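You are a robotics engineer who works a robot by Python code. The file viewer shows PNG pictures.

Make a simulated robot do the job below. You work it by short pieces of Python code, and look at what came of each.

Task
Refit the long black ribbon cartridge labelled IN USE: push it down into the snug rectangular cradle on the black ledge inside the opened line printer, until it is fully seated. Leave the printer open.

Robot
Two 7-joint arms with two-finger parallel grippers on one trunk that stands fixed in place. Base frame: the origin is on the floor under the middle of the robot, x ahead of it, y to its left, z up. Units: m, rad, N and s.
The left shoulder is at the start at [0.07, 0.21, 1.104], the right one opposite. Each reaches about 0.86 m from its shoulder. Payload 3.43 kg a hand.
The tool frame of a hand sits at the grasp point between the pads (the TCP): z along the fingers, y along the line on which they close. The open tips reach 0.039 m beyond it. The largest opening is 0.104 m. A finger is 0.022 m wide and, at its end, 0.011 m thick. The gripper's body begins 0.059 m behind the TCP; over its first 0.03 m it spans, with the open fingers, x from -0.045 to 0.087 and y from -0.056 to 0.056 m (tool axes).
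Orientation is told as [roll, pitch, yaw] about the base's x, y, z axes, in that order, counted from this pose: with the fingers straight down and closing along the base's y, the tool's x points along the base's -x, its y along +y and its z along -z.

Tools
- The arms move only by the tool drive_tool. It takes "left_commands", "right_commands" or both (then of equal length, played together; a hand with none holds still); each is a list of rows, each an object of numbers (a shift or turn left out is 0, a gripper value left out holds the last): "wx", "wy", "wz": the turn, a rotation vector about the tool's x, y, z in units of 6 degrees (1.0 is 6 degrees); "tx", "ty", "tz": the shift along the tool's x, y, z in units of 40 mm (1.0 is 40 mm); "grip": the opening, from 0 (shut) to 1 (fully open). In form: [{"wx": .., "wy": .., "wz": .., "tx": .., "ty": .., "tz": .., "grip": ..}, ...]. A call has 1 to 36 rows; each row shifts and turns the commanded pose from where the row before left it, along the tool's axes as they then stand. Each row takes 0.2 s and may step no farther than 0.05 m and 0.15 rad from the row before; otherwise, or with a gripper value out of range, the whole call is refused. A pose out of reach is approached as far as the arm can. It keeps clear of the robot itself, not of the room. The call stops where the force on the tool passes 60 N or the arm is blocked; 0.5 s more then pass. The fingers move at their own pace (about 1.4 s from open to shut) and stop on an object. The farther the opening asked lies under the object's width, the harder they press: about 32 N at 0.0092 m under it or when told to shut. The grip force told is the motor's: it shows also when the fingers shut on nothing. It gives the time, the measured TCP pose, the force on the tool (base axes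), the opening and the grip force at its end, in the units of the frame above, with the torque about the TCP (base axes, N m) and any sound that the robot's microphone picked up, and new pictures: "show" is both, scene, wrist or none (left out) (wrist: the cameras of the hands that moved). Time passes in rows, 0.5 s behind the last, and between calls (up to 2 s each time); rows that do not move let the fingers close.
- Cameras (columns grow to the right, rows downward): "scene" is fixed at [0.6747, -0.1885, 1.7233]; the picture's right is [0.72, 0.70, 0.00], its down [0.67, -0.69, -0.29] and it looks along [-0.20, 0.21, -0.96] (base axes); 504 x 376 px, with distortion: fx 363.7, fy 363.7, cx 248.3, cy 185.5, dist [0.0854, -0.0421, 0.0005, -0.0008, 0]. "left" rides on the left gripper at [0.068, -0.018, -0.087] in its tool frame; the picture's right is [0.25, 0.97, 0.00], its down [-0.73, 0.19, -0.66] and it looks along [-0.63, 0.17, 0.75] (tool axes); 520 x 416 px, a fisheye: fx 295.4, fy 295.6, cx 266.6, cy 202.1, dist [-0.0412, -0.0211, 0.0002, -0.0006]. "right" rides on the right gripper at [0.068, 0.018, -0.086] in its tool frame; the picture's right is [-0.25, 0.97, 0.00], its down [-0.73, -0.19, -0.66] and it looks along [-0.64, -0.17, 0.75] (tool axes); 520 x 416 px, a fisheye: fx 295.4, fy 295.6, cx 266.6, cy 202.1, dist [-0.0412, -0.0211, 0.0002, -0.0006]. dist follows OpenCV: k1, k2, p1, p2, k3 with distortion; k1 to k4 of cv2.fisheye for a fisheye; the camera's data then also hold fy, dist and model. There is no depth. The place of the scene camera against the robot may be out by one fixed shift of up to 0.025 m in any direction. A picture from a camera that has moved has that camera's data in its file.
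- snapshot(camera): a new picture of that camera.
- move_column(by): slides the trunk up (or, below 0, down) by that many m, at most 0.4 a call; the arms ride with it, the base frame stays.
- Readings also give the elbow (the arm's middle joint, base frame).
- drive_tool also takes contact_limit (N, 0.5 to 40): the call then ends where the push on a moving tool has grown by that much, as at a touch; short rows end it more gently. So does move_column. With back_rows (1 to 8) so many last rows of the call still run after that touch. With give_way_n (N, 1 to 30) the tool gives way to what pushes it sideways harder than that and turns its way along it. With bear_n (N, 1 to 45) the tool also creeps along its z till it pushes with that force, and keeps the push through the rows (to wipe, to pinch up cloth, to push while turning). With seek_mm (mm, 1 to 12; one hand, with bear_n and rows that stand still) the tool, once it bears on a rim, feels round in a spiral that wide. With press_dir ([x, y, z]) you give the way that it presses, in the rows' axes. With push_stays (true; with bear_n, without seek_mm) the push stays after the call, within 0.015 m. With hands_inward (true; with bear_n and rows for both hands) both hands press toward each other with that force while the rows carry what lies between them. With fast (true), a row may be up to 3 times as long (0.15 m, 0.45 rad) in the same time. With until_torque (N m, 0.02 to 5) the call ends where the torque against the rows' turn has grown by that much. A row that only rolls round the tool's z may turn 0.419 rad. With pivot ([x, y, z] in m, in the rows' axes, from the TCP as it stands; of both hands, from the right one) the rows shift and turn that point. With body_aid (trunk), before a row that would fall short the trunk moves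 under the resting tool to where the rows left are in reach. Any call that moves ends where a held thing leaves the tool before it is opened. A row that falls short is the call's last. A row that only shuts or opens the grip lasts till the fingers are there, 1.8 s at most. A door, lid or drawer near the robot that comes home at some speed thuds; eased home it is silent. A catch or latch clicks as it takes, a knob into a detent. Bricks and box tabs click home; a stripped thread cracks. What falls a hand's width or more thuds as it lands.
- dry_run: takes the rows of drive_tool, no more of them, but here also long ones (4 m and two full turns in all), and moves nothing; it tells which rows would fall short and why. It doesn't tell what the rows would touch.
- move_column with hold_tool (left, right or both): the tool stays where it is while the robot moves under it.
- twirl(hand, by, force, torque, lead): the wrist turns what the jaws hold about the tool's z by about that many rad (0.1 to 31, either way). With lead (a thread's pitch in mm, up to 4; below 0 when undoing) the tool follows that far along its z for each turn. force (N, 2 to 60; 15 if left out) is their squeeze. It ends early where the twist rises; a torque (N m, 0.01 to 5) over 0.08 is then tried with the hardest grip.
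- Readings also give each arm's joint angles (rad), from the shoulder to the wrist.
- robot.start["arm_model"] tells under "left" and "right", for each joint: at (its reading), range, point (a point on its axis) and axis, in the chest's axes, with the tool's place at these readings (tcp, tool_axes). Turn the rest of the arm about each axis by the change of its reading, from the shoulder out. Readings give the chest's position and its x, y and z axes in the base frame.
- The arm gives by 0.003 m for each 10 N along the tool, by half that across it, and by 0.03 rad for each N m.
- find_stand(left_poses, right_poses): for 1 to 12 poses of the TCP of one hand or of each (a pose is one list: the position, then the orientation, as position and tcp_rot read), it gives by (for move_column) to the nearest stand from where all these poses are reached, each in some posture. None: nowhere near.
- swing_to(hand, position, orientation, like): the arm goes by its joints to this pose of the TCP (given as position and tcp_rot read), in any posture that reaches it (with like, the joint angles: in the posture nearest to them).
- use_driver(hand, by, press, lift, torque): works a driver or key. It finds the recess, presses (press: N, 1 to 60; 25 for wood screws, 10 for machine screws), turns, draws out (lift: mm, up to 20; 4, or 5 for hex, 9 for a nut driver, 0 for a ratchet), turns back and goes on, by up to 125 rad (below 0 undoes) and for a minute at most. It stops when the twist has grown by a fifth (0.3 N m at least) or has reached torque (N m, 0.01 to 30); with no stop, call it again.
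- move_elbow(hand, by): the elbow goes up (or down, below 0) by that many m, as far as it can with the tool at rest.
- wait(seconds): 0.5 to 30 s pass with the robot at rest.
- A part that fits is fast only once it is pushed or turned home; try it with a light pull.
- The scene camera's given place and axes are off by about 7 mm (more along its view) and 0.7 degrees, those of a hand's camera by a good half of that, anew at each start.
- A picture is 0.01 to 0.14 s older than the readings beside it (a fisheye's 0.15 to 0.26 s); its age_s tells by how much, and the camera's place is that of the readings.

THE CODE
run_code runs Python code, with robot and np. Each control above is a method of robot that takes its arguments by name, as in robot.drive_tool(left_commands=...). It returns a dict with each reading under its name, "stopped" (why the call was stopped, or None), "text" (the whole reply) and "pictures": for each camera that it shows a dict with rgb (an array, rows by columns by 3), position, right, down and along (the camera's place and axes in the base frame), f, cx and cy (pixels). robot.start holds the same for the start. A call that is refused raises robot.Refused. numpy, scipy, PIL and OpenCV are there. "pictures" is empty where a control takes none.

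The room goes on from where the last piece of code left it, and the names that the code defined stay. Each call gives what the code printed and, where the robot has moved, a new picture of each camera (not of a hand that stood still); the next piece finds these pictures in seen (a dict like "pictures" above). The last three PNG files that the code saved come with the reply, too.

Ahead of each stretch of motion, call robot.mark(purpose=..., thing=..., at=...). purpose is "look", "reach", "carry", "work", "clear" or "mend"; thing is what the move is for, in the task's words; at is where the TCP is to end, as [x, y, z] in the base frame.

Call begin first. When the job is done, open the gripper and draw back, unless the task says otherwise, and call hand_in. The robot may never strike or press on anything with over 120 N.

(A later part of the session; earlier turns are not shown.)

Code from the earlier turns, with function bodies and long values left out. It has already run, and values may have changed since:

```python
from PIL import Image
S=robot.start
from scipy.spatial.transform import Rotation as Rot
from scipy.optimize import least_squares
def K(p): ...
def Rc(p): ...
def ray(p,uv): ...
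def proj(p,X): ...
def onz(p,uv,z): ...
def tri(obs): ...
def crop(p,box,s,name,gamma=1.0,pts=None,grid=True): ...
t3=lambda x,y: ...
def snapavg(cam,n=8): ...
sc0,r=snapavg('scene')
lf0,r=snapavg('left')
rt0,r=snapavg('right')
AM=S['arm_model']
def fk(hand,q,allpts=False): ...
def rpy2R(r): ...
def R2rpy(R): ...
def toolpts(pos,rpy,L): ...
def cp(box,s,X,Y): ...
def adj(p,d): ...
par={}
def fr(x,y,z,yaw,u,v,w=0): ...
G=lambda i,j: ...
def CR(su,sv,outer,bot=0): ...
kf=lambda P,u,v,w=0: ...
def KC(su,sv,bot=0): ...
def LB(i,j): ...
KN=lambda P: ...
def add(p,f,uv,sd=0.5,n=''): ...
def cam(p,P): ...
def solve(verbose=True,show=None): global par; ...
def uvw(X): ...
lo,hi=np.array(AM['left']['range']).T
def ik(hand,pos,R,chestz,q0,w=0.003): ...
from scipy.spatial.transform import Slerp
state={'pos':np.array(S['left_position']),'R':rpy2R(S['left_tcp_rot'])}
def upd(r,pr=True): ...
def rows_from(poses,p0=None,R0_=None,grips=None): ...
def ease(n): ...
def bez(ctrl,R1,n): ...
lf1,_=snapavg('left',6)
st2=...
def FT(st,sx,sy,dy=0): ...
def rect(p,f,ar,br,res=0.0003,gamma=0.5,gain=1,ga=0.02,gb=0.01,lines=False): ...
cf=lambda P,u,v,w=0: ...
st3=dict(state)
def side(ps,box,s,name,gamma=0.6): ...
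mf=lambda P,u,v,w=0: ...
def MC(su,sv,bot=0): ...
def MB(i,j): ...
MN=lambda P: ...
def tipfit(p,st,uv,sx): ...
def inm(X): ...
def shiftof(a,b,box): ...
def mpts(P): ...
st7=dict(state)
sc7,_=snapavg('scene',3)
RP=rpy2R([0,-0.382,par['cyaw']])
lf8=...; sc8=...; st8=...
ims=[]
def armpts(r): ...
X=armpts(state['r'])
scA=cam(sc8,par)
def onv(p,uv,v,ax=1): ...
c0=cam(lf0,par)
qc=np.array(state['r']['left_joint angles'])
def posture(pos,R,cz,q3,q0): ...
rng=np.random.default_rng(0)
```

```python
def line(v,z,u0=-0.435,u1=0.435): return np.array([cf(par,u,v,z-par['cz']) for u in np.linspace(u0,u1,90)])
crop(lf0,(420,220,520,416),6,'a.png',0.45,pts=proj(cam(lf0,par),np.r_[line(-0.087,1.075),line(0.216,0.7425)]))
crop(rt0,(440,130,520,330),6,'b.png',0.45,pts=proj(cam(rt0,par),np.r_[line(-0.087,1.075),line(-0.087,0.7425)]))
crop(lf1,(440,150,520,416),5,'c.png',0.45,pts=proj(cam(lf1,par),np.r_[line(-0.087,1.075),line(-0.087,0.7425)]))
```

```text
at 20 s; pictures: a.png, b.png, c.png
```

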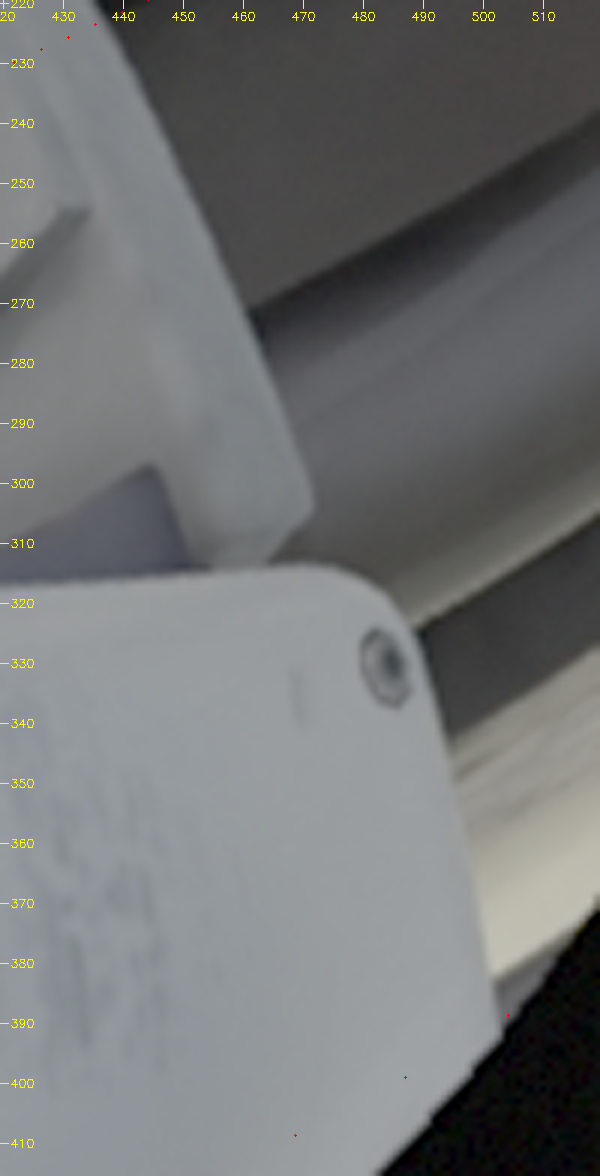

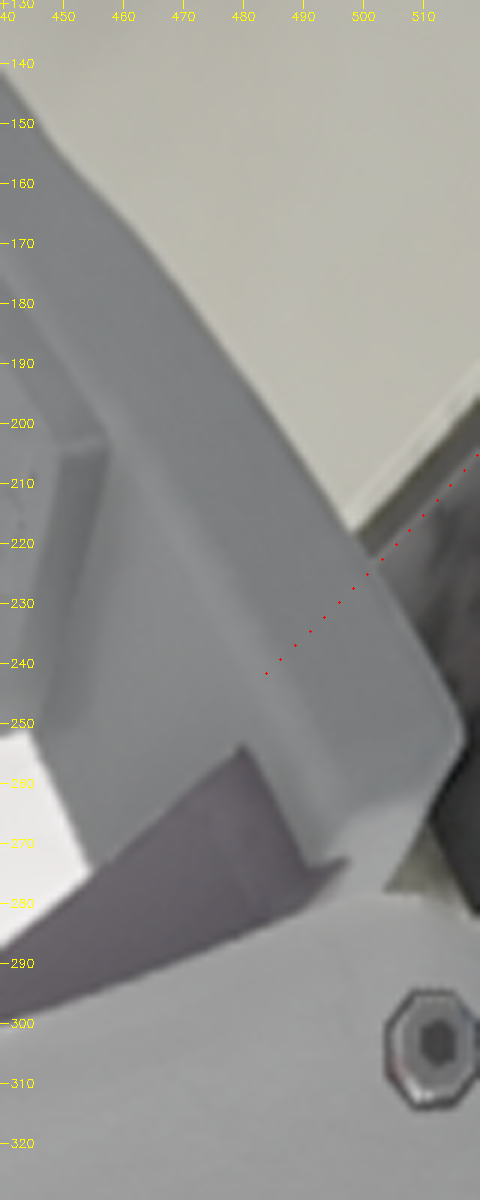

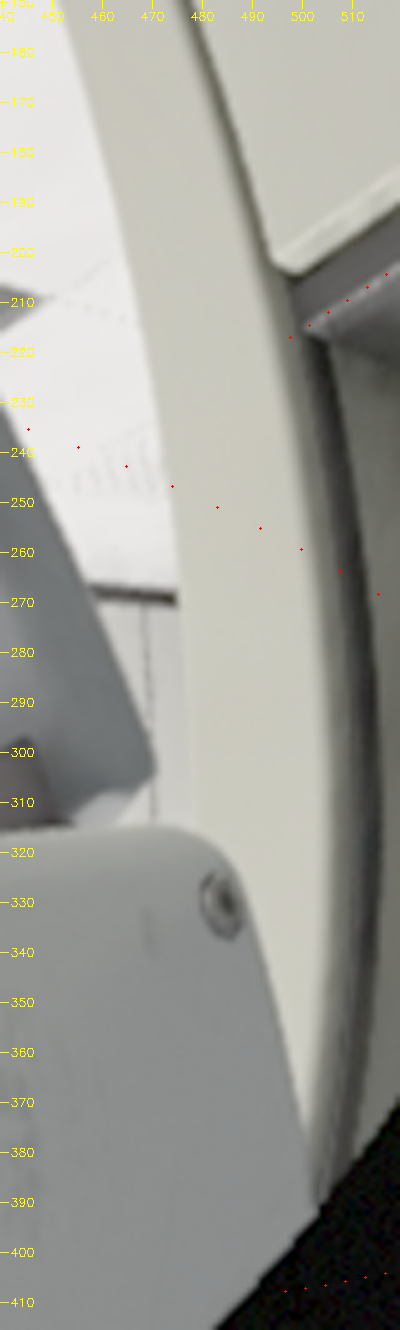

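```python
def fkfull(q,cz):
    m=AM['left']; R=np.eye(3); t=np.zeros(3); pts=[]; axs=[]
    for i in range(7):
        a=np.array(m['axis'][i]); a=a/np.linalg.norm(a); p=np.array(m['point'][i])
        pts.append(R@p+t); axs.append(R@a)
        Ri=Rot.from_rotvec(a*(q[i]-m['at'][i])).as_matrix(); t=t+R@(p-Ri@p); R=R@Ri
    ch=np.array([0.0031,-0.0009,cz]); CA=np.array(S['chest axes']).T
    return ch+np.array(pts)@CA.T,np.array(axs)@CA.T,ch+CA@(R@np.array(m['tcp'])+t)+[0.002,0,-0.004],CA@R@np.array(m['tool_axes']).T
def cyl(c,a,r,h,n=24,m=5):
    a=a/np.linalg.norm(a); e=np.cross(a,[0.3,0.5,0.8]); e/=np.linalg.norm(e); f=np.cross(a,e); th=np.linspace(0,2*np.pi,n,endpoint=False)
    ring=r*(np.outer(np.cos(th),e)+np.outer(np.sin(th),f))
    return np.vstack([c+a*s+ring for s in np.linspace(-h,h,m)])
def body(q,cz):
    P,A,T,R=fkfull(q,cz)
    return dict(j5=cyl(P[4],A[4],0.04,0.047),j6=cyl(P[5],A[5],0.04,0.04),fore=cyl((P[3]+P[4])/2,P[4]-P[3],0.042,0.11,m=16),elb=cyl(P[3],A[3],0.05,0.06))
def dbar(X):
    Y=uvw(X); a=-0.087-Y[:,1]; b=1.071-Y[:,2]
    return np.where((a>0)&(b>0),np.hypot(a,b),np.maximum(a,b)).min()
B=body(qc,0.9639); print({k:round(dbar(v),3) for k,v in B.items()})
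crop(sc8,(330,0,440,110),9,'a.png',0.7,pts=proj(cam(sc8,par),np.vstack([B['j5'],B['j6']])))
def swiv(q,cz):
    P,A,T,R=fkfull(q,cz); d=P[5]-P[1]; d/=np.linalg.norm(d); up=np.array([0,0,1.])-d*d[2]; up/=np.linalg.norm(up); l=np.cross(up,d)
    e=np.cross(A[3],d)*-1
    return np.degrees(np.arctan2(e@l,e@up))
def res6(q,pos,R,cz):
    P,A,T,Rt=fkfull(q,cz); return np.r_[T-pos,0.2*Rot.from_matrix(Rt@R.T).as_rotvec()]
def jac(q,cz):
    P,A,T,Rt=fkfull(q,cz); return np.r_[np.cross(A,T-P).T,0.2*A.T]
def track(q,pos,R,cz,it=30):
    for _ in range(it):
        e=res6(q,pos,R,cz)
        if np.linalg.norm(e)<1e-5: break
        J=jac(q,cz); dq=-J.T@np.linalg.solve(J@J.T+1e-6*np.eye(6),e); q=q+dq*min(1,0.1/np.abs(dq).max())
    return q
def manifold(q,pos,R,cz,sgn=1,steps=150,ds=0.05):
    q=track(q,pos,R,cz,80); out=[q]; prev=None
    for _ in range(steps):
        n=np.linalg.svd(jac(q,cz))[2][-1]
        if (prev is None and n[2]*sgn<0) or (prev is not None and n@prev<0): n=-n
        prev=n; q=track(q+ds*n,pos,R,cz); out.append(q)
        if (q<lo).any() or (q>hi).any(): break
    return out
def show(q,cz):
    B=body(q,cz); P=fkfull(q,cz)[0]
    print(f'  sw {swiv(q,cz):.0f}',q.round(2),'elb',uvw(P[3]).round(3),' '.join(f'{k} {dbar(v):.3f}' for k,v in B.items() if k!='elb'),f'smin {np.linalg.svd(jac(q,cz))[1][-1]:.3f}')
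for cz in (0.963,1.04,1.1):
    for v in (-0.14,0.0):
        print(cz,v); M=manifold(qc,cf(par,-0.01,v,0.05),RP,cz)
        for q in M[::10]+[M[-1]]: show(q,cz)
```

```text
{'j5': np.float64(-0.002), 'j6': np.float64(-0.009), 'fore': np.float64(0.021), 'elb': np.float64(0.083)}
0.963 -0.14
  sw 80 [ 2.04  0.92 -1.96  1.61 -1.16  0.31  1.54] elb [-0.328 -0.227  1.06 ] j5 0.025 j6 0.041 fore 0.038 smin 0.083
  sw 94 [ 1.83  0.94 -1.59  1.57 -1.38  0.2   1.47] elb [-0.324 -0.217  1.021] j5 0.016 j6 0.040 fore 0.031 smin 0.080
  sw 101 [ 1.72  0.93 -1.4   1.54 -1.48  0.14  1.44] elb [-0.319 -0.214  1.003] j5 0.012 j6 0.039 fore 0.026 smin 0.079
0.963 0.0
  sw 57 [ 1.92  0.58 -2.3   0.64 -1.11  0.84  1.02] elb [-0.206 -0.234  1.051] j5 -0.044 j6 0.023 fore -0.027 smin 0.027
  sw 56 [ 1.83  0.47 -2.26  0.33 -1.31  0.91  0.78] elb [-0.165 -0.243  1.029] j5 -0.046 j6 0.024 fore -0.027 smin 0.018
  sw 39 [ 1.75  0.36 -2.52  0.09 -1.31  1.23  0.73] elb [-0.132 -0.253  0.998] j5 -0.032 j6 0.024 fore -0.011 smin 0.033
  sw 35 [ 1.73  0.34 -2.58  0.05 -1.29  1.29  0.74] elb [-0.128 -0.254  0.99 ] j5 -0.028 j6 0.024 fore -0.007 smin 0.036
1.04 -0.14
  sw 76 [ 1.88  0.94 -1.99  1.63 -1.01  0.2   1.53] elb [-0.327 -0.218  1.099] j5 0.018 j6 0.041 fore 0.030 smin 0.088
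  sw 90 [ 1.66  0.97 -1.61  1.6  -1.22  0.11  1.45] elb [-0.329 -0.214  1.06 ] j5 0.010 j6 0.039 fore 0.023 smin 0.085
  sw 103 [ 1.44  0.94 -1.24  1.55 -1.42 -0.01  1.38] elb [-0.322 -0.213  1.02 ] j5 -0.000 j6 0.038 fore 0.016 smin 0.082
  sw 108 [ 1.38  0.93 -1.13  1.54 -1.48 -0.05  1.36] elb [-0.318 -0.214  1.009] j5 -0.004 j6 0.038 fore 0.013 smin 0.081
1.04 0.0
  sw 60 [ 1.79  0.64 -2.19  0.73 -0.99  0.7   1.08] elb [-0.222 -0.222  1.087] j5 -0.047 j6 0.022 fore -0.032 smin 0.035
  sw 71 [ 1.7   0.59 -1.96  0.5  -1.22  0.61  0.82] elb [-0.198 -0.226  1.069] j5 -0.049 j6 0.024 fore -0.038 smin 0.018
  sw 65 [ 1.65  0.45 -2.04  0.18 -1.31  0.76  0.65] elb [-0.151 -0.242  1.053] j5 -0.049 j6 0.025 fore -0.035 smin 0.020
  sw 50 [ 1.6   0.37 -2.28  0.03 -1.28  1.02  0.67] elb [-0.128 -0.253  1.031] j5 -0.043 j6 0.025 fore -0.024 smin 0.033
1.1 -0.14
  sw 73 [ 1.75  0.93 -2.01  1.61 -0.89  0.14  1.5 ] elb [-0.32  -0.214  1.13 ] j5 0.014 j6 0.040 fore 0.025 smin 0.089
  sw 86 [ 1.54  0.96 -1.64  1.57 -1.1   0.05  1.4 ] elb [-0.327 -0.213  1.09 ] j5 0.005 j6 0.039 fore 0.019 smin 0.086
  sw 100 [ 1.32  0.94 -1.26  1.53 -1.29 -0.06  1.32] elb [-0.325 -0.216  1.051] j5 -0.006 j6 0.038 fore 0.012 smin 0.084
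  sw 113 [ 1.14  0.89 -0.92  1.49 -1.47 -0.19  1.25] elb [-0.316 -0.222  1.015] j5 -0.016 j6 0.037 fore 0.005 smin 0.082
1.1 0.0
  sw 59 [ 1.66  0.65 -2.17  0.71 -0.87  0.66  1.11] elb [-0.219 -0.22   1.111] j5 -0.047 j6 0.022 fore -0.035 smin 0.036
  sw 70 [ 1.58  0.59 -1.92  0.5  -1.11  0.58  0.84] elb [-0.198 -0.225  1.093] j5 -0.048 j6 0.024 fore -0.040 smin 0.020
  sw 66 [ 1.53  0.45 -1.97  0.17 -1.21  0.72  0.67] elb [-0.152 -0.242  1.076] j5 -0.049 j6 0.025 fore -0.037 smin 0.019
  sw 54 [ 1.49  0.37 -2.17  0.02 -1.17  0.94  0.7 ] elb [-0.13  -0.255  1.058] j5 -0.046 j6 0.025 fore -0.028 smin 0.032
at 20 s; pictures: a.png
```

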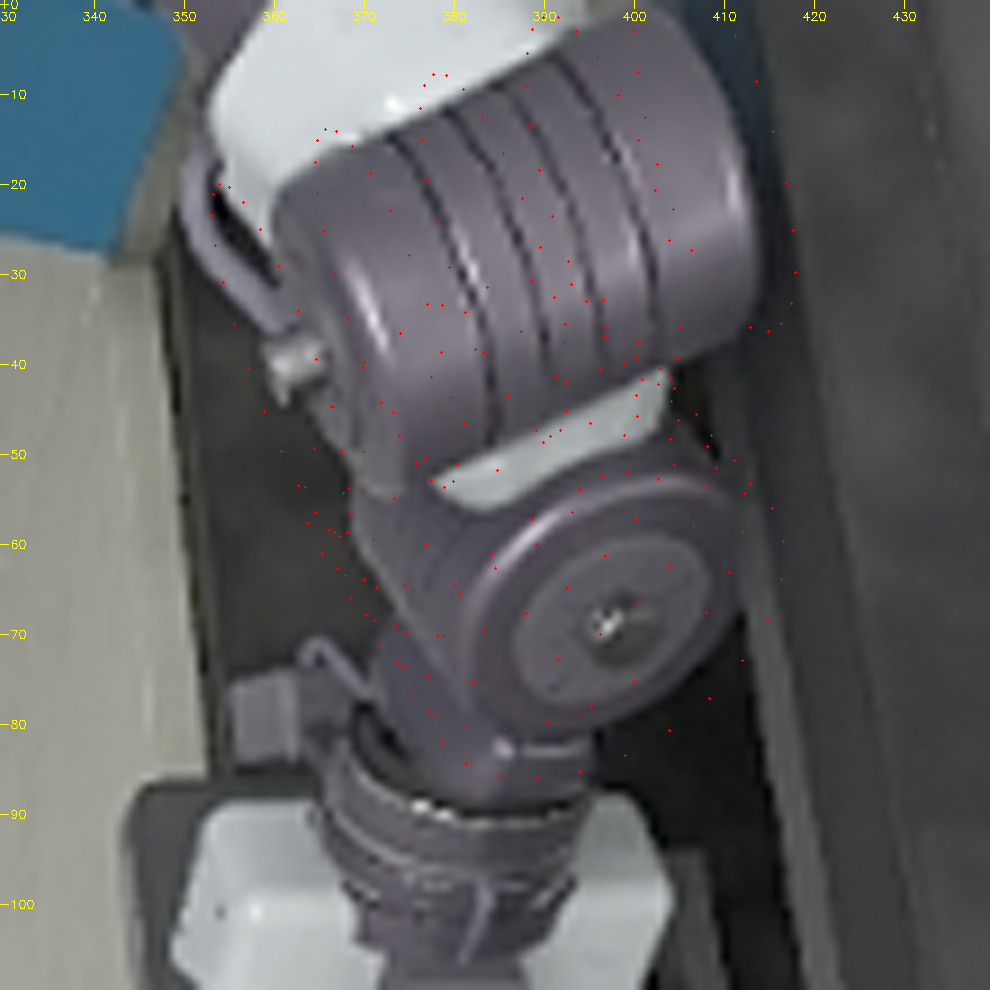

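```python
def marg(q): return np.minimum(q-lo,hi-q).min()
def branches(pos,R,cz,n=25):
    out=[]
    for k in range(n):
        o=least_squares(lambda q:res6(q,pos,R,cz),rng.uniform(lo,hi),jac=lambda q:jac(q,cz),bounds=(lo,hi),max_nfev=60)
        if np.linalg.norm(o.fun)>1e-4 or o.x[1]>1.57: continue
        if any(np.abs(np.array(M)-o.x).max(1).min()<0.1 for M in out): continue
        A=manifold(o.x,pos,R,cz,-1,80); Bm=manifold(o.x,pos,R,cz,1,80); out.append(A[::-1]+Bm[1:])
    return out
for cz in (0.963,1.03,1.1,1.17):
    for M in branches(cf(par,-0.01,0,0.05),RP,cz):
        if M[0][2]<-1.5 and M[-1][2]<-1.5: continue
        print(cz)
        for q in M[::8]+[M[-1]]: show(q,cz)
print(robot.dry_run(left_commands=[{'ty':-0.5}]).keys())
```

```text
0.963
  sw 176 [ 1.41  0.33 -0.02  0.49  1.23 -2.01 -2.26] elb [-0.136 -0.25   0.939] j5 0.029 j6 0.023 fore 0.046 smin 0.033
  sw -173 [ 1.53  0.3   0.13  0.28  1.32 -1.8  -2.39] elb [-0.131 -0.252  0.979] j5 0.013 j6 0.024 fore 0.028 smin 0.035
  sw -158 [ 1.63  0.31  0.35  0.11  1.31 -1.54 -2.41] elb [-0.141 -0.25   1.013] j5 -0.009 j6 0.024 fore 0.008 smin 0.032
  sw -151 [ 1.68  0.32  0.46  0.02  1.28 -1.41 -2.39] elb [-0.151 -0.248  1.028] j5 -0.019 j6 0.024 fore -0.000 smin 0.028
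0.963
  sw -168 [ 1.6   0.55  0.2   0.02 -1.28 -1.41 -0.05] elb [-0.218 -0.222  1.001] j5 0.035 j6 0.033 fore 0.040 smin 0.028
  sw -155 [ 1.51  0.51  0.47  0.17 -1.32 -1.64 -0.03] elb [-0.211 -0.221  0.971] j5 0.046 j6 0.033 fore 0.062 smin 0.035
  sw -142 [ 1.43  0.44  0.73  0.33 -1.3  -1.87 -0.08] elb [-0.193 -0.227  0.943] j5 0.059 j6 0.032 fore 0.079 smin 0.034
  sw -135 [ 1.39  0.37  0.87  0.49 -1.23 -2.01 -0.18] elb [-0.172 -0.235  0.925] j5 0.067 j6 0.030 fore 0.086 smin 0.032
1.03
  sw -26 [1.81 0.42 2.58 0.59 1.16 0.65 2.85] elb [-0.184 -0.233  1.08 ] j5 -0.028 j6 0.029 fore -0.019 smin 0.022
  sw -30 [1.73 0.45 2.54 0.4  1.29 0.63 3.02] elb [-0.194 -0.227  1.056] j5 -0.028 j6 0.031 fore -0.014 smin 0.014
1.03
  sw -143 [ 1.17  0.26  0.81  0.83 -0.83 -1.94 -0.62] elb [-0.147 -0.264  0.916] j5 0.058 j6 0.025 fore 0.079 smin 0.058
  sw -148 [ 1.13  0.23  0.73  0.93 -0.54 -1.94 -0.85] elb [-0.14  -0.273  0.904] j5 0.054 j6 0.023 fore 0.075 smin 0.070
  sw -154 [ 1.1   0.22  0.62  0.98 -0.24 -1.93 -1.08] elb [-0.138 -0.277  0.896] j5 0.049 j6 0.022 fore 0.071 smin 0.077
  sw -161 [ 1.08  0.23  0.5   0.99  0.07 -1.93 -1.31] elb [-0.14  -0.278  0.893] j5 0.043 j6 0.021 fore 0.066 smin 0.080
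  sw -167 [ 1.09  0.25  0.38  0.96  0.37 -1.94 -1.54] elb [-0.142 -0.275  0.897] j5 0.038 j6 0.021 fore 0.060 smin 0.077
  sw -173 [ 1.12  0.28  0.27  0.89  0.67 -1.94 -1.77] elb [-0.143 -0.269  0.908] j5 0.033 j6 0.021 fore 0.054 smin 0.068
  sw -177 [ 1.18  0.29  0.18  0.76  0.94 -1.93 -2.01] elb [-0.14  -0.263  0.928] j5 0.028 j6 0.022 fore 0.046 smin 0.054
  sw -176 [ 1.27  0.29  0.16  0.58  1.17 -1.87 -2.24] elb [-0.133 -0.258  0.959] j5 0.020 j6 0.023 fore 0.035 smin 0.040
  sw -166 [ 1.39  0.28  0.3   0.37  1.29 -1.67 -2.41] elb [-0.128 -0.254  0.998] j5 0.002 j6 0.024 fore 0.018 smin 0.037
  sw -152 [ 1.5   0.29  0.52  0.21  1.32 -1.42 -2.48] elb [-0.136 -0.249  1.032] j5 -0.020 j6 0.025 fore -0.002 smin 0.032
  sw -137 [ 1.59  0.33  0.74  0.04  1.29 -1.16 -2.47] elb [-0.158 -0.24   1.058] j5 -0.037 j6 0.025 fore -0.018 smin 0.021
  sw -136 [ 1.6   0.34  0.77  0.01  1.28 -1.13 -2.46] elb [-0.162 -0.239  1.061] j5 -0.039 j6 0.025 fore -0.020 smin 0.020
1.1
  sw -151 [ 1.08  0.34  0.71  0.64 -0.97 -1.69 -0.47] elb [-0.179 -0.258  0.967] j5 0.046 j6 0.027 fore 0.064 smin 0.046
  sw -150 [ 1.04  0.27  0.74  0.79 -0.72 -1.76 -0.72] elb [-0.162 -0.273  0.95 ] j5 0.046 j6 0.024 fore 0.065 smin 0.058
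  sw -153 [ 1.01  0.23  0.69  0.88 -0.43 -1.78 -0.97] elb [-0.152 -0.283  0.94 ] j5 0.043 j6 0.023 fore 0.062 smin 0.068
  sw -157 [ 1.    0.22  0.61  0.93 -0.12 -1.79 -1.21] elb [-0.147 -0.288  0.935] j5 0.038 j6 0.022 fore 0.057 smin 0.074
  sw -161 [ 1.    0.22  0.52  0.92  0.19 -1.79 -1.45] elb [-0.144 -0.289  0.937] j5 0.032 j6 0.021 fore 0.051 smin 0.074
  sw -165 [ 1.03  0.23  0.44  0.87  0.49 -1.78 -1.69] elb [-0.141 -0.285  0.946] j5 0.025 j6 0.021 fore 0.044 smin 0.068
  sw -168 [ 1.08  0.24  0.38  0.77  0.77 -1.75 -1.94] elb [-0.137 -0.279  0.964] j5 0.018 j6 0.022 fore 0.035 smin 0.058
  sw -165 [ 1.17  0.24  0.39  0.61  1.01 -1.67 -2.18] elb [-0.13  -0.27   0.993] j5 0.006 j6 0.023 fore 0.022 smin 0.046
  sw -156 [ 1.28  0.24  0.52  0.42  1.16 -1.48 -2.36] elb [-0.128 -0.261  1.029] j5 -0.013 j6 0.024 fore 0.004 smin 0.038
  sw -142 [ 1.39  0.28  0.73  0.24  1.21 -1.24 -2.46] elb [-0.139 -0.249  1.062] j5 -0.032 j6 0.025 fore -0.015 smin 0.029
  sw -129 [ 1.48  0.35  0.93  0.04  1.18 -1.   -2.45] elb [-0.166 -0.236  1.088] j5 -0.044 j6 0.025 fore -0.027 smin 0.017
  sw -128 [ 1.49  0.36  0.95  0.    1.16 -0.97 -2.43] elb [-0.17  -0.234  1.091] j5 -0.045 j6 0.025 fore -0.028 smin 0.017
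1.1
  sw 171 [ 1.39  0.54 -0.08  0.01 -1.17 -0.98 -0.17] elb [-0.206 -0.224  1.075] j5 0.002 j6 0.031 fore -0.004 smin 0.017
  sw -178 [ 1.27  0.53  0.17  0.2  -1.21 -1.18 -0.14] elb [-0.213 -0.226  1.04 ] j5 0.023 j6 0.031 fore 0.015 smin 0.027
  sw -166 [ 1.18  0.48  0.43  0.36 -1.18 -1.41 -0.2 ] elb [-0.208 -0.234  1.009] j5 0.034 j6 0.030 fore 0.038 smin 0.036
  sw -155 [ 1.12  0.4   0.64  0.53 -1.08 -1.61 -0.35] elb [-0.191 -0.248  0.981] j5 0.043 j6 0.028 fore 0.057 smin 0.041
  sw -150 [ 1.07  0.31  0.74  0.71 -0.88 -1.73 -0.57] elb [-0.171 -0.265  0.959] j5 0.047 j6 0.026 fore 0.065 smin 0.050
  sw -151 [ 1.03  0.25  0.72  0.84 -0.6  -1.77 -0.82] elb [-0.157 -0.278  0.945] j5 0.045 j6 0.024 fore 0.064 smin 0.062
  sw -154 [ 1.01  0.23  0.66  0.91 -0.31 -1.79 -1.06] elb [-0.15  -0.286  0.937] j5 0.041 j6 0.022 fore 0.060 smin 0.071
  sw -159 [ 1.    0.22  0.58  0.93  0.   -1.79 -1.3 ] elb [-0.146 -0.289  0.935] j5 0.035 j6 0.021 fore 0.055 smin 0.074
  sw -163 [ 1.01  0.22  0.49  0.91  0.31 -1.79 -1.54] elb [-0.143 -0.288  0.94 ] j5 0.029 j6 0.021 fore 0.048 smin 0.072
  sw -167 [ 1.04  0.23  0.41  0.84  0.6  -1.77 -1.79] elb [-0.14  -0.283  0.952] j5 0.023 j6 0.021 fore 0.040 smin 0.065
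  sw -167 [ 1.11  0.24  0.37  0.71  0.87 -1.73 -2.04] elb [-0.134 -0.276  0.974] j5 0.014 j6 0.022 fore 0.030 smin 0.053
  sw -166 [ 1.15  0.24  0.38  0.65  0.96 -1.69 -2.13] elb [-0.132 -0.272  0.985] j5 0.009 j6 0.023 fore 0.025 smin 0.048
1.17
  sw 177 [ 1.26  0.51  0.07  0.   -0.91 -0.99 -0.44] elb [-0.204 -0.23   1.104] j5 -0.000 j6 0.027 fore -0.009 smin 0.019
  sw -176 [ 1.13  0.49  0.27  0.24 -0.96 -1.17 -0.4 ] elb [-0.21  -0.238  1.064] j5 0.017 j6 0.028 fore 0.008 smin 0.026
  sw -165 [ 1.03  0.42  0.49  0.44 -0.88 -1.37 -0.52] elb [-0.202 -0.253  1.031] j5 0.028 j6 0.027 fore 0.030 smin 0.036
  sw -158 [ 0.98  0.34  0.62  0.61 -0.69 -1.51 -0.72] elb [-0.186 -0.27   1.007] j5 0.032 j6 0.024 fore 0.043 smin 0.045
  sw -156 [ 0.95  0.27  0.66  0.73 -0.43 -1.58 -0.98] elb [-0.17  -0.284  0.994] j5 0.031 j6 0.023 fore 0.046 smin 0.054
  sw -157 [ 0.94  0.23  0.63  0.78 -0.13 -1.61 -1.23] elb [-0.159 -0.292  0.99 ] j5 0.026 j6 0.021 fore 0.043 smin 0.060
  sw -159 [ 0.96  0.21  0.59  0.78  0.17 -1.61 -1.49] elb [-0.15  -0.294  0.994] j5 0.019 j6 0.021 fore 0.036 smin 0.060
  sw -159 [ 1.    0.21  0.56  0.71  0.46 -1.58 -1.75] elb [-0.142 -0.29   1.007] j5 0.010 j6 0.021 fore 0.026 smin 0.055
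  sw -157 [ 1.08  0.21  0.58  0.59  0.72 -1.5  -2.  ] elb [-0.135 -0.281  1.03 ] j5 -0.003 j6 0.022 fore 0.013 smin 0.045
  sw -149 [ 1.19  0.23  0.69  0.41  0.9  -1.34 -2.21] elb [-0.135 -0.267  1.064] j5 -0.021 j6 0.023 fore -0.005 smin 0.034
  sw -137 [ 1.29  0.29  0.86  0.18  0.96 -1.11 -2.3 ] elb [-0.152 -0.249  1.098] j5 -0.036 j6 0.024 fore -0.020 smin 0.023
  sw -136 [ 1.3   0.31  0.88  0.15  0.96 -1.09 -2.3 ] elb [-0.155 -0.247  1.102] j5 -0.037 j6 0.024 fore -0.022 smin 0.021
dict_keys(['stopped', 'text', 'every row is in reach', 'pictures'])
at 20 s; pictures: scene
```

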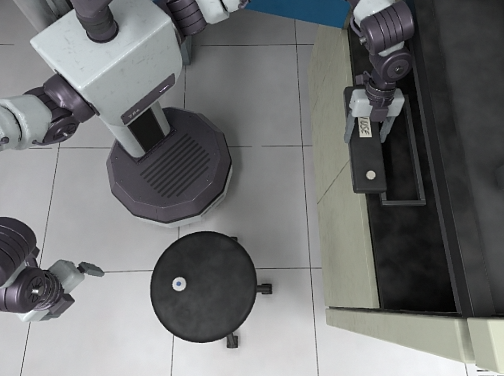

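```python
def to_down(q,pos,R,cz):
    q=track(q,pos,R,cz,80); out=[q]; prev=None
    for _ in range(200):
        n=np.linalg.svd(jac(q,cz))[2][-1]
        if (prev is None and n[2]<0) or (prev is not None and n@prev<0): n=-n
        prev=n; q=track(q+0.05*n,pos,R,cz); out.append(q)
        if (q<lo).any() or (q>hi).any(): return out,False
        if swiv(q,cz)<0: return out,True
    return out,False
for cz in (1.1,1.15,1.2,1.25,1.3):
    for u,v in ((-0.01,-0.16),(0.05,-0.16),(0.1,-0.16),(0.1,-0.2),(0.15,-0.2)):
        M,ok=to_down(qc,cf(par,u,v,0.055),RP,cz)
        cl=min(min(dbar(x) for x in body(q,cz).values()) for q in M[::3])
        print(cz,u,v,ok,'q5',np.abs(np.array(M)[:,4]).max().round(2),'end',M[-1].round(2),'clr',round(cl,3),'elb u',min(uvw(fkfull(q,cz)[0][3])[0] for q in M).round(3))
```

```text
1.1 -0.01 -0.16 False q5 1.47 end [ 1.15  0.91 -0.95  1.6  -1.47 -0.18  1.35] clr 0.006 elb u -0.333
1.1 0.05 -0.16 False q5 1.47 end [ 1.21  0.74 -0.99  1.42 -1.47 -0.23  1.32] clr -0.0 elb u -0.273
1.1 0.1 -0.16 False q5 1.48 end [ 1.25  0.59 -0.97  1.21 -1.48 -0.3   1.25] clr -0.004 elb u -0.222
1.1 0.1 -0.2 False q5 1.48 end [ 1.23  0.62 -1.02  1.42 -1.48 -0.3   1.44] clr 0.039 elb u -0.228
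1.1 0.15 -0.2 False q5 1.47 end [ 1.27  0.47 -1.    1.19 -1.47 -0.35  1.34] clr 0.03 elb u -0.177
1.15 -0.01 -0.16 False q5 1.48 end [ 0.94  0.84 -0.75  1.52 -1.48 -0.31  1.22] clr -0.006 elb u -0.331
1.15 0.05 -0.16 False q5 1.48 end [ 1.03  0.68 -0.79  1.33 -1.48 -0.38  1.18] clr -0.008 elb u -0.271
1.15 0.1 -0.16 False q5 1.47 end [ 1.08  0.53 -0.77  1.13 -1.47 -0.46  1.09] clr -0.007 elb u -0.219
1.15 0.1 -0.2 False q5 1.47 end [ 1.06  0.57 -0.85  1.35 -1.47 -0.44  1.3 ] clr 0.024 elb u -0.227
1.15 0.15 -0.2 False q5 1.47 end [ 1.09  0.4  -0.76  1.1  -1.47 -0.55  1.16] clr 0.02 elb u -0.175
1.2 -0.01 -0.16 False q5 1.47 end [ 0.77  0.74 -0.55  1.41 -1.47 -0.46  1.04] clr -0.007 elb u -0.327
1.2 0.05 -0.16 False q5 1.47 end [ 0.86  0.58 -0.55  1.22 -1.47 -0.56  0.98] clr -0.007 elb u -0.267
1.2 0.1 -0.16 False q5 1.47 end [ 0.9   0.4  -0.39  0.99 -1.47 -0.76  0.81] clr -0.006 elb u -0.214
1.2 0.1 -0.2 False q5 1.47 end [ 0.88  0.47 -0.59  1.23 -1.47 -0.64  1.08] clr 0.021 elb u -0.225
1.2 0.15 -0.2 False q5 1.47 end [ 0.88  0.22 -0.22  0.96 -1.47 -0.99  0.77] clr 0.024 elb u -0.172
1.25 -0.01 -0.16 False q5 1.47 end [ 0.62  0.6  -0.28  1.26 -1.47 -0.65  0.79] clr -0.004 elb u -0.321
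1.25 0.05 -0.16 False q5 1.47 end [ 0.69  0.38 -0.07  1.05 -1.47 -0.93  0.6 ] clr -0.004 elb u -0.26
1.25 0.1 -0.16 True q5 1.31 end [ 0.74  0.19  0.16  0.91 -1.28 -1.2   0.27] clr -0.004 elb u -0.206
1.25 0.1 -0.2 True q5 1.46 end [ 0.67  0.17  0.12  1.07 -1.46 -1.2   0.52] clr 0.025 elb u -0.221
1.25 0.15 -0.2 True q5 1.24 end [ 0.74  0.1   0.07  0.93 -1.18 -1.21  0.3 ] clr 0.028 elb u -0.166
1.3 -0.01 -0.16 True q5 1.44 end [ 0.51  0.28  0.35  1.08 -1.44 -1.15  0.23] clr -0.002 elb u -0.31
1.3 0.05 -0.16 True q5 1.24 end [ 0.59  0.23  0.23  0.97 -1.2  -1.15  0.11] clr -0.0 elb u -0.249
1.3 0.1 -0.16 True q5 1.1 end [ 0.68  0.18  0.14  0.84 -0.98 -1.13 -0.02] clr 0.002 elb u -0.191
1.3 0.1 -0.2 True q5 1.18 end [ 0.59  0.14  0.13  1.02 -1.12 -1.18  0.16] clr 0.031 elb u -0.214
1.3 0.15 -0.2 True q5 1.05 end [ 0.67  0.08  0.06  0.86 -0.87 -1.15 -0.01] clr 0.034 elb u -0.155
at 20 s; pictures: none, as the robot has not moved
```

```python
def follow(q,poses,cz):
    out=[]
    for p,R in poses: q=track(q,p,R,cz); out.append(q)
    return out
def lin(p0,p1,n=20): return [p0+(p1-p0)*s for s in np.linspace(0,1,n)]
q=follow(np.array(st7['r']['left_joint angles']),[(p,RP) for p in lin(st7['pos'],st8['pos'],40)],0.963)[-1]; print('pinv',q.round(2),'real',qc)
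q=follow(np.array(st2['r']['left_joint angles']),[(p,RP) for p in lin(st2['pos'],st3['pos'],40)],0.963)[-1]; print('pinv',q.round(2),'real',st3['r']['left_joint angles'])
box=np.array([[su*0.147+0.0103,sv*0.042,w-0.0146] for su in np.linspace(-1,1,7) for sv in(-1,1) for w in(0.007,-0.03)])
boxT=box@rpy2R([0,-0.382,0])
def sweep(qa,qb,cz):
    cl=[];vm=[];tl=[];zz=[];eu=[]
    for s in np.linspace(0,1,25):
        q=qa+(qb-qa)*s; P,A,T,R=fkfull(q,cz); X=uvw(T+boxT@R.T)
        cl.append(min(dbar(x) for x in body(q,cz).values())); vm.append(X[:,1].max()); zz.append(X[:,2].min()); tl.append(np.degrees(Rot.from_matrix(R@RP.T).magnitude())); eu.append(uvw(P[3])[0])
    return f'clr {min(cl):.3f} cart vmax {max(vm):.3f} zmin {min(zz):.3f} turn {max(tl):.0f} elb u {min(eu):.3f}'
qd=np.array([1.01,0.23,0.66,0.91,-0.31,-1.79,-1.06])
for cz in (1.1,1.15):
  for u,v,w in ((-0.01,-0.17,0.07),(0.04,-0.17,0.07),(0.08,-0.18,0.07),(0.04,-0.14,0.07)):
    pa=cf(par,0.0,-0.19,0.06+cz-0.963); qa=follow(qc,[(p,RP) for p in lin(st8['pos']+[0,0,cz-0.963],pa)],cz)[-1]
    pb=cf(par,u,v,w); qm=follow(qd,[(p,RP) for p in lin(cf(par,-0.01,0,0.05),pb)],cz)[-1]
    print(cz,u,v,w,'qa',qa.round(2))
    q=qm; prev=None
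    for k in range(70):
        n=np.linalg.svd(jac(q,cz))[2][-1]
        if (prev is None and n[4]>0) or (prev is not None and n@prev<0): n=-n
        prev=n
        if k%8==0 and marg(q)>0.0:
            Q=follow(q,[(p,RP) for p in lin(pb,cf(par,-0.01,0,0.05))],cz)
            print('   ',q.round(2),sweep(qa,q,cz),'| in: marg %.2f clr %.3f'%(min(map(marg,Q)),min(min(dbar(x) for x in body(k_,cz).values()) for k_ in Q)),Q[-1].round(2))
        q=track(q+0.05*n,pb,RP,cz)
```

```text
pinv [ 2.11  0.84 -1.98  1.41 -1.24  0.43  1.42] real [ 2.112  0.846 -1.986  1.417 -1.229  0.424  1.422]
pinv [ 1.68 -0.32 -2.11  1.12 -0.8   0.07  2.34] real [1.663, -0.3, -2.073, 1.134, -0.824, 0.037, 2.327]
1.1 -0.01 -0.17 0.07 qa [ 2.06  0.92 -1.91  1.8  -1.17  0.26  1.73]
1.1 0.04 -0.17 0.07 qa [ 2.06  0.92 -1.91  1.8  -1.17  0.26  1.73]
1.1 0.08 -0.18 0.07 qa [ 2.06  0.92 -1.91  1.8  -1.17  0.26  1.73]
1.1 0.04 -0.14 0.07 qa [ 2.06  0.92 -1.91  1.8  -1.17  0.26  1.73]
1.15 -0.01 -0.17 0.07 qa [ 2.06  0.92 -1.91  1.8  -1.17  0.26  1.73]
1.15 0.04 -0.17 0.07 qa [ 2.06  0.92 -1.91  1.8  -1.17  0.26  1.73]
1.15 0.08 -0.18 0.07 qa [ 2.06  0.92 -1.91  1.8  -1.17  0.26  1.73]
    [ 0.68 -0.2   0.53  1.57 -0.32 -1.96 -0.86] clr 0.041 cart vmax -0.039 zmin 0.784 turn 79 elb u -0.330 | in: marg 0.04 clr 0.014 [ 0.96  0.24  0.66  0.81 -0.31 -1.66 -1.07]
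    [ 0.74 -0.25  0.69  1.54 -0.63 -1.99 -0.68] clr 0.040 cart vmax -0.037 zmin 0.784 turn 77 elb u -0.330 | in: marg 0.02 clr 0.016 [ 0.97  0.28  0.68  0.75 -0.54 -1.63 -0.87]
1.15 0.04 -0.14 0.07 qa [ 2.06  0.92 -1.91  1.8  -1.17  0.26  1.73]
    [ 0.73 -0.13  0.64  1.52 -0.34 -1.98 -0.96] clr 0.001 cart vmax 0.014 zmin 0.784 turn 81 elb u -0.330 | in: marg 0.03 clr 0.012 [ 0.96  0.24  0.66  0.81 -0.31 -1.66 -1.07]
    [ 0.78 -0.17  0.8   1.48 -0.65 -2.   -0.78] clr -0.002 cart vmax 0.016 zmin 0.784 turn 79 elb u -0.330 | in: marg 0.00 clr 0.014 [ 0.97  0.28  0.68  0.75 -0.54 -1.63 -0.87]
at 20 s; pictures: none, as the robot has not moved
```

```python
Uc=np.array([np.cos(par['cyaw']),np.sin(par['cyaw']),0]); Vc=np.array([-Uc[1],Uc[0],0])
def tilt(roll,pitch=0): return Rot.from_rotvec(Uc*np.radians(roll)).as_matrix()@Rot.from_rotvec(-Vc*np.radians(pitch)).as_matrix()@RP
print(tilt(20)[:,2]@Vc)
def interp(p0,Ra,p1,Rb,n=20):
    sl=Slerp([0,1],Rot.from_matrix([Ra,Rb])); return [(p0+(p1-p0)*s,sl(s).as_matrix()) for s in np.linspace(0,1,n)]
def elbow_down(q,pos,R,cz):
    out=[q]
    for _ in range(200):
        n=np.linalg.svd(jac(q,cz))[2][-1]; z=fkfull(q,cz)[0][3,2]; g=(fkfull(q+1e-4*n,cz)[0][3,2]-z)/1e-4
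        if abs(g)<0.015: return out,True
        q=track(q-0.05*n*np.sign(g),pos,R,cz); out.append(q)
        if marg(q)<0: return out,False
    return out,False
clr=lambda Q,cz:min(min(dbar(x) for x in body(q,cz).values()) for q in Q)
for cz in (1.05,1.1,1.14):
  for roll in (15,20,25,30):
    for u in (0.0,0.05):
      R=tilt(roll); v=-0.135+0.185*np.sin(np.radians(roll)); p=cf(par,u,v,0.078)
      Q0=follow(qc,interp(st8['pos'],RP,p,R),0.963); q=Q0[-1]
      for c in np.linspace(0.963,cz,10): q=track(q,p,R,c)
      M,ok=elbow_down(q,p,R,cz); s=''
      if ok:
        Q=follow(M[-1],interp(p,R,cf(par,-0.01,0,0.055),RP),cz); s=f'| in marg {min(map(marg,Q)):.2f} clr {clr(Q,cz):.3f} {Q[-1].round(2)}'
      print(cz,roll,u,round(v,3),ok,f'marg {min(map(marg,M)):.2f} q5 {np.abs(np.array(M)[:,4]).max():.2f} clr {clr(M[::2],cz):.3f} zmin {(p+boxT@R.T)[:,2].min():.3f}',M[-1].round(2),s)
```

```text
0.31736765214247376
1.05 15 0.0 -0.087 False marg -0.01 q5 1.47 clr -0.010 zmin 0.783 [ 1.37  0.9  -1.06  1.49 -1.47 -0.3   1.23] 
1.05 15 0.05 -0.087 False marg -0.00 q5 1.47 clr -0.014 zmin 0.783 [ 1.4   0.76 -1.06  1.34 -1.47 -0.35  1.19] 
1.05 20 0.0 -0.072 False marg -0.01 q5 1.48 clr -0.012 zmin 0.781 [ 1.31  0.88 -0.96  1.49 -1.48 -0.42  1.16] 
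1.05 20 0.05 -0.072 False marg -0.00 q5 1.47 clr -0.017 zmin 0.781 [ 1.34  0.74 -0.97  1.33 -1.47 -0.48  1.12] 
1.05 25 0.0 -0.057 False marg -0.00 q5 1.47 clr -0.016 zmin 0.779 [ 1.24  0.87 -0.86  1.49 -1.47 -0.54  1.09] 
1.05 25 0.05 -0.057 False marg -0.01 q5 1.47 clr -0.020 zmin 0.779 [ 1.26  0.72 -0.83  1.33 -1.47 -0.63  1.03] 
1.05 30 0.0 -0.043 False marg -0.01 q5 1.48 clr -0.015 zmin 0.777 [ 1.13  0.83 -0.68  1.48 -1.48 -0.69  0.98] 
1.05 30 0.05 -0.043 False marg -0.01 q5 1.48 clr -0.015 zmin 0.777 [ 1.15  0.67 -0.62  1.32 -1.48 -0.81  0.89] 
1.1 15 0.0 -0.087 False marg -0.02 q5 1.48 clr -0.022 zmin 0.783 [ 1.13  0.85 -0.81  1.45 -1.48 -0.45  1.11] 
1.1 15 0.05 -0.087 False marg -0.01 q5 1.48 clr -0.026 zmin 0.783 [ 1.18  0.71 -0.81  1.3  -1.48 -0.52  1.07] 
1.1 20 0.0 -0.072 False marg -0.01 q5 1.47 clr -0.023 zmin 0.781 [ 1.07  0.83 -0.71  1.45 -1.47 -0.57  1.03] 
1.1 20 0.05 -0.072 False marg -0.01 q5 1.47 clr -0.023 zmin 0.781 [ 1.11  0.68 -0.68  1.29 -1.47 -0.67  0.97] 
1.1 25 0.0 -0.057 False marg -0.01 q5 1.48 clr -0.018 zmin 0.779 [ 0.98  0.78 -0.54  1.44 -1.48 -0.72  0.92] 
1.1 25 0.05 -0.057 False marg -0.01 q5 1.47 clr -0.019 zmin 0.779 [ 1.02  0.62 -0.47  1.28 -1.47 -0.86  0.82] 
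1.1 30 0.0 -0.043 False marg -0.01 q5 1.47 clr -0.014 zmin 0.777 [ 0.88  0.7  -0.33  1.44 -1.47 -0.89  0.75] 
1.1 30 0.05 -0.043 True marg 0.01 q5 1.46 clr -0.013 zmin 0.777 [ 0.72  0.09  0.37  1.49 -0.51 -1.58 -0.77] | in marg 0.21 clr 0.016 [ 1.02  0.23  0.7   0.89 -0.44 -1.8  -0.95]
1.14 15 0.0 -0.087 False marg -0.02 q5 1.48 clr -0.025 zmin 0.783 [ 0.96  0.78 -0.6   1.4  -1.48 -0.58  0.99] 
1.14 15 0.05 -0.087 False marg -0.01 q5 1.48 clr -0.025 zmin 0.783 [ 1.01  0.63 -0.57  1.24 -1.48 -0.69  0.91] 
1.14 20 0.0 -0.072 False marg -0.01 q5 1.47 clr -0.021 zmin 0.781 [ 0.89  0.74 -0.46  1.4  -1.47 -0.72  0.87] 
1.14 20 0.05 -0.072 False marg -0.00 q5 1.47 clr -0.022 zmin 0.781 [ 0.93  0.57 -0.36  1.23 -1.47 -0.88  0.75] 
1.14 25 0.0 -0.057 False marg -0.01 q5 1.48 clr -0.017 zmin 0.779 [ 0.79  0.64 -0.22  1.39 -1.48 -0.92  0.69] 
1.14 25 0.05 -0.057 True marg 0.05 q5 1.42 clr -0.018 zmin 0.779 [ 0.68  0.06  0.41  1.45 -0.54 -1.57 -0.75] | in marg 0.31 clr 0.015 [ 0.98  0.26  0.69  0.81 -0.48 -1.69 -0.93]
1.14 30 0.0 -0.043 True marg 0.04 q5 1.43 clr -0.012 zmin 0.777 [ 0.62  0.08  0.54  1.55 -0.67 -1.54 -0.78] | in marg 0.31 clr 0.017 [ 0.98  0.26  0.69  0.79 -0.53 -1.68 -0.88]
1.14 30 0.05 -0.043 True marg 0.24 q5 1.23 clr -0.012 zmin 0.777 [ 0.65  0.13  0.32  1.44 -0.51 -1.47 -0.73] | in marg 0.32 clr 0.017 [ 0.98  0.26  0.69  0.8  -0.49 -1.68 -0.92]
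at 20 s; pictures: none, as the robot has not moved
```

```python
import itertools,time
t0=time.time()
for cz,(roll,pitch),uw in itertools.product((1.08,1.12),((15,0),(20,0),(25,0),(15,10),(20,10)),(0.0,0.04,0.08)):
      R=tilt(roll,pitch); p=cf(par,uw,-0.175,0)+0.2*R[:,2]; p[2]=0.785-(boxT@R.T)[:,2].min()
      Q0=follow(qc,interp(st8['pos'],RP,p,R,8),0.963); q=Q0[-1]
      for c in np.linspace(0.963,cz,5): q=track(q,p,R,c)
      M,ok=elbow_down(q,p,R,cz); s=''
      if ok:
        Q=follow(M[-1],interp(p,R,cf(par,-0.01,0,0.055),RP,10),cz); s=f'| in marg {min(map(marg,Q)):.2f} clr {clr(Q,cz):.3f} {Q[-1].round(2)}'
        print(cz,roll,pitch,uvw(p).round(3),f'marg {min(map(marg,M)):.2f} q5 {np.abs(np.array(M)[:,4]).max():.2f} clr {clr(M[::3],cz):.3f}',M[-1].round(2),s)
print(time.time()-t0)
```

```text
1.08 25 0 [ 0.155 -0.097  0.843] marg 0.00 q5 1.46 clr 0.001 [ 0.84  0.02  0.11  1.36 -0.38 -1.63 -0.6 ] | in marg 0.16 clr 0.013 [ 1.05  0.23  0.69  0.92 -0.42 -1.84 -0.96]
1.08 20 10 [ 0.186 -0.117  0.863] marg 0.02 q5 1.44 clr 0.001 [ 0.88 -0.11  0.32  1.36 -0.47 -1.61 -0.64] | in marg 0.16 clr 0.009 [ 1.05  0.23  0.71  0.91 -0.48 -1.84 -0.92]
1.12 20 0 [ 0.155 -0.112  0.841] marg 0.05 q5 1.42 clr -0.000 [ 0.79 -0.01  0.16  1.33 -0.39 -1.61 -0.6 ] | in marg 0.25 clr 0.013 [ 1.    0.24  0.69  0.85 -0.45 -1.74 -0.95]
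1.12 25 0 [ 0.155 -0.097  0.843] marg 0.17 q5 1.30 clr 0.004 [ 0.78  0.04  0.07  1.32 -0.36 -1.53 -0.59] | in marg 0.26 clr 0.014 [ 1.    0.24  0.69  0.85 -0.45 -1.74 -0.95]
1.12 15 10 [ 0.186 -0.131  0.861] marg 0.07 q5 1.40 clr 0.000 [ 0.84 -0.13  0.38  1.31 -0.56 -1.59 -0.57] | in marg 0.24 clr 0.009 [ 1.01  0.26  0.71  0.82 -0.57 -1.73 -0.85]
1.12 20 10 [ 0.186 -0.117  0.863] marg 0.18 q5 1.28 clr 0.003 [ 0.82 -0.08  0.3   1.31 -0.56 -1.51 -0.55] | in marg 0.26 clr 0.010 [ 1.01  0.26  0.71  0.82 -0.58 -1.73 -0.84]
2.7641804218292236
at 20 s; pictures: none, as the robot has not moved
```

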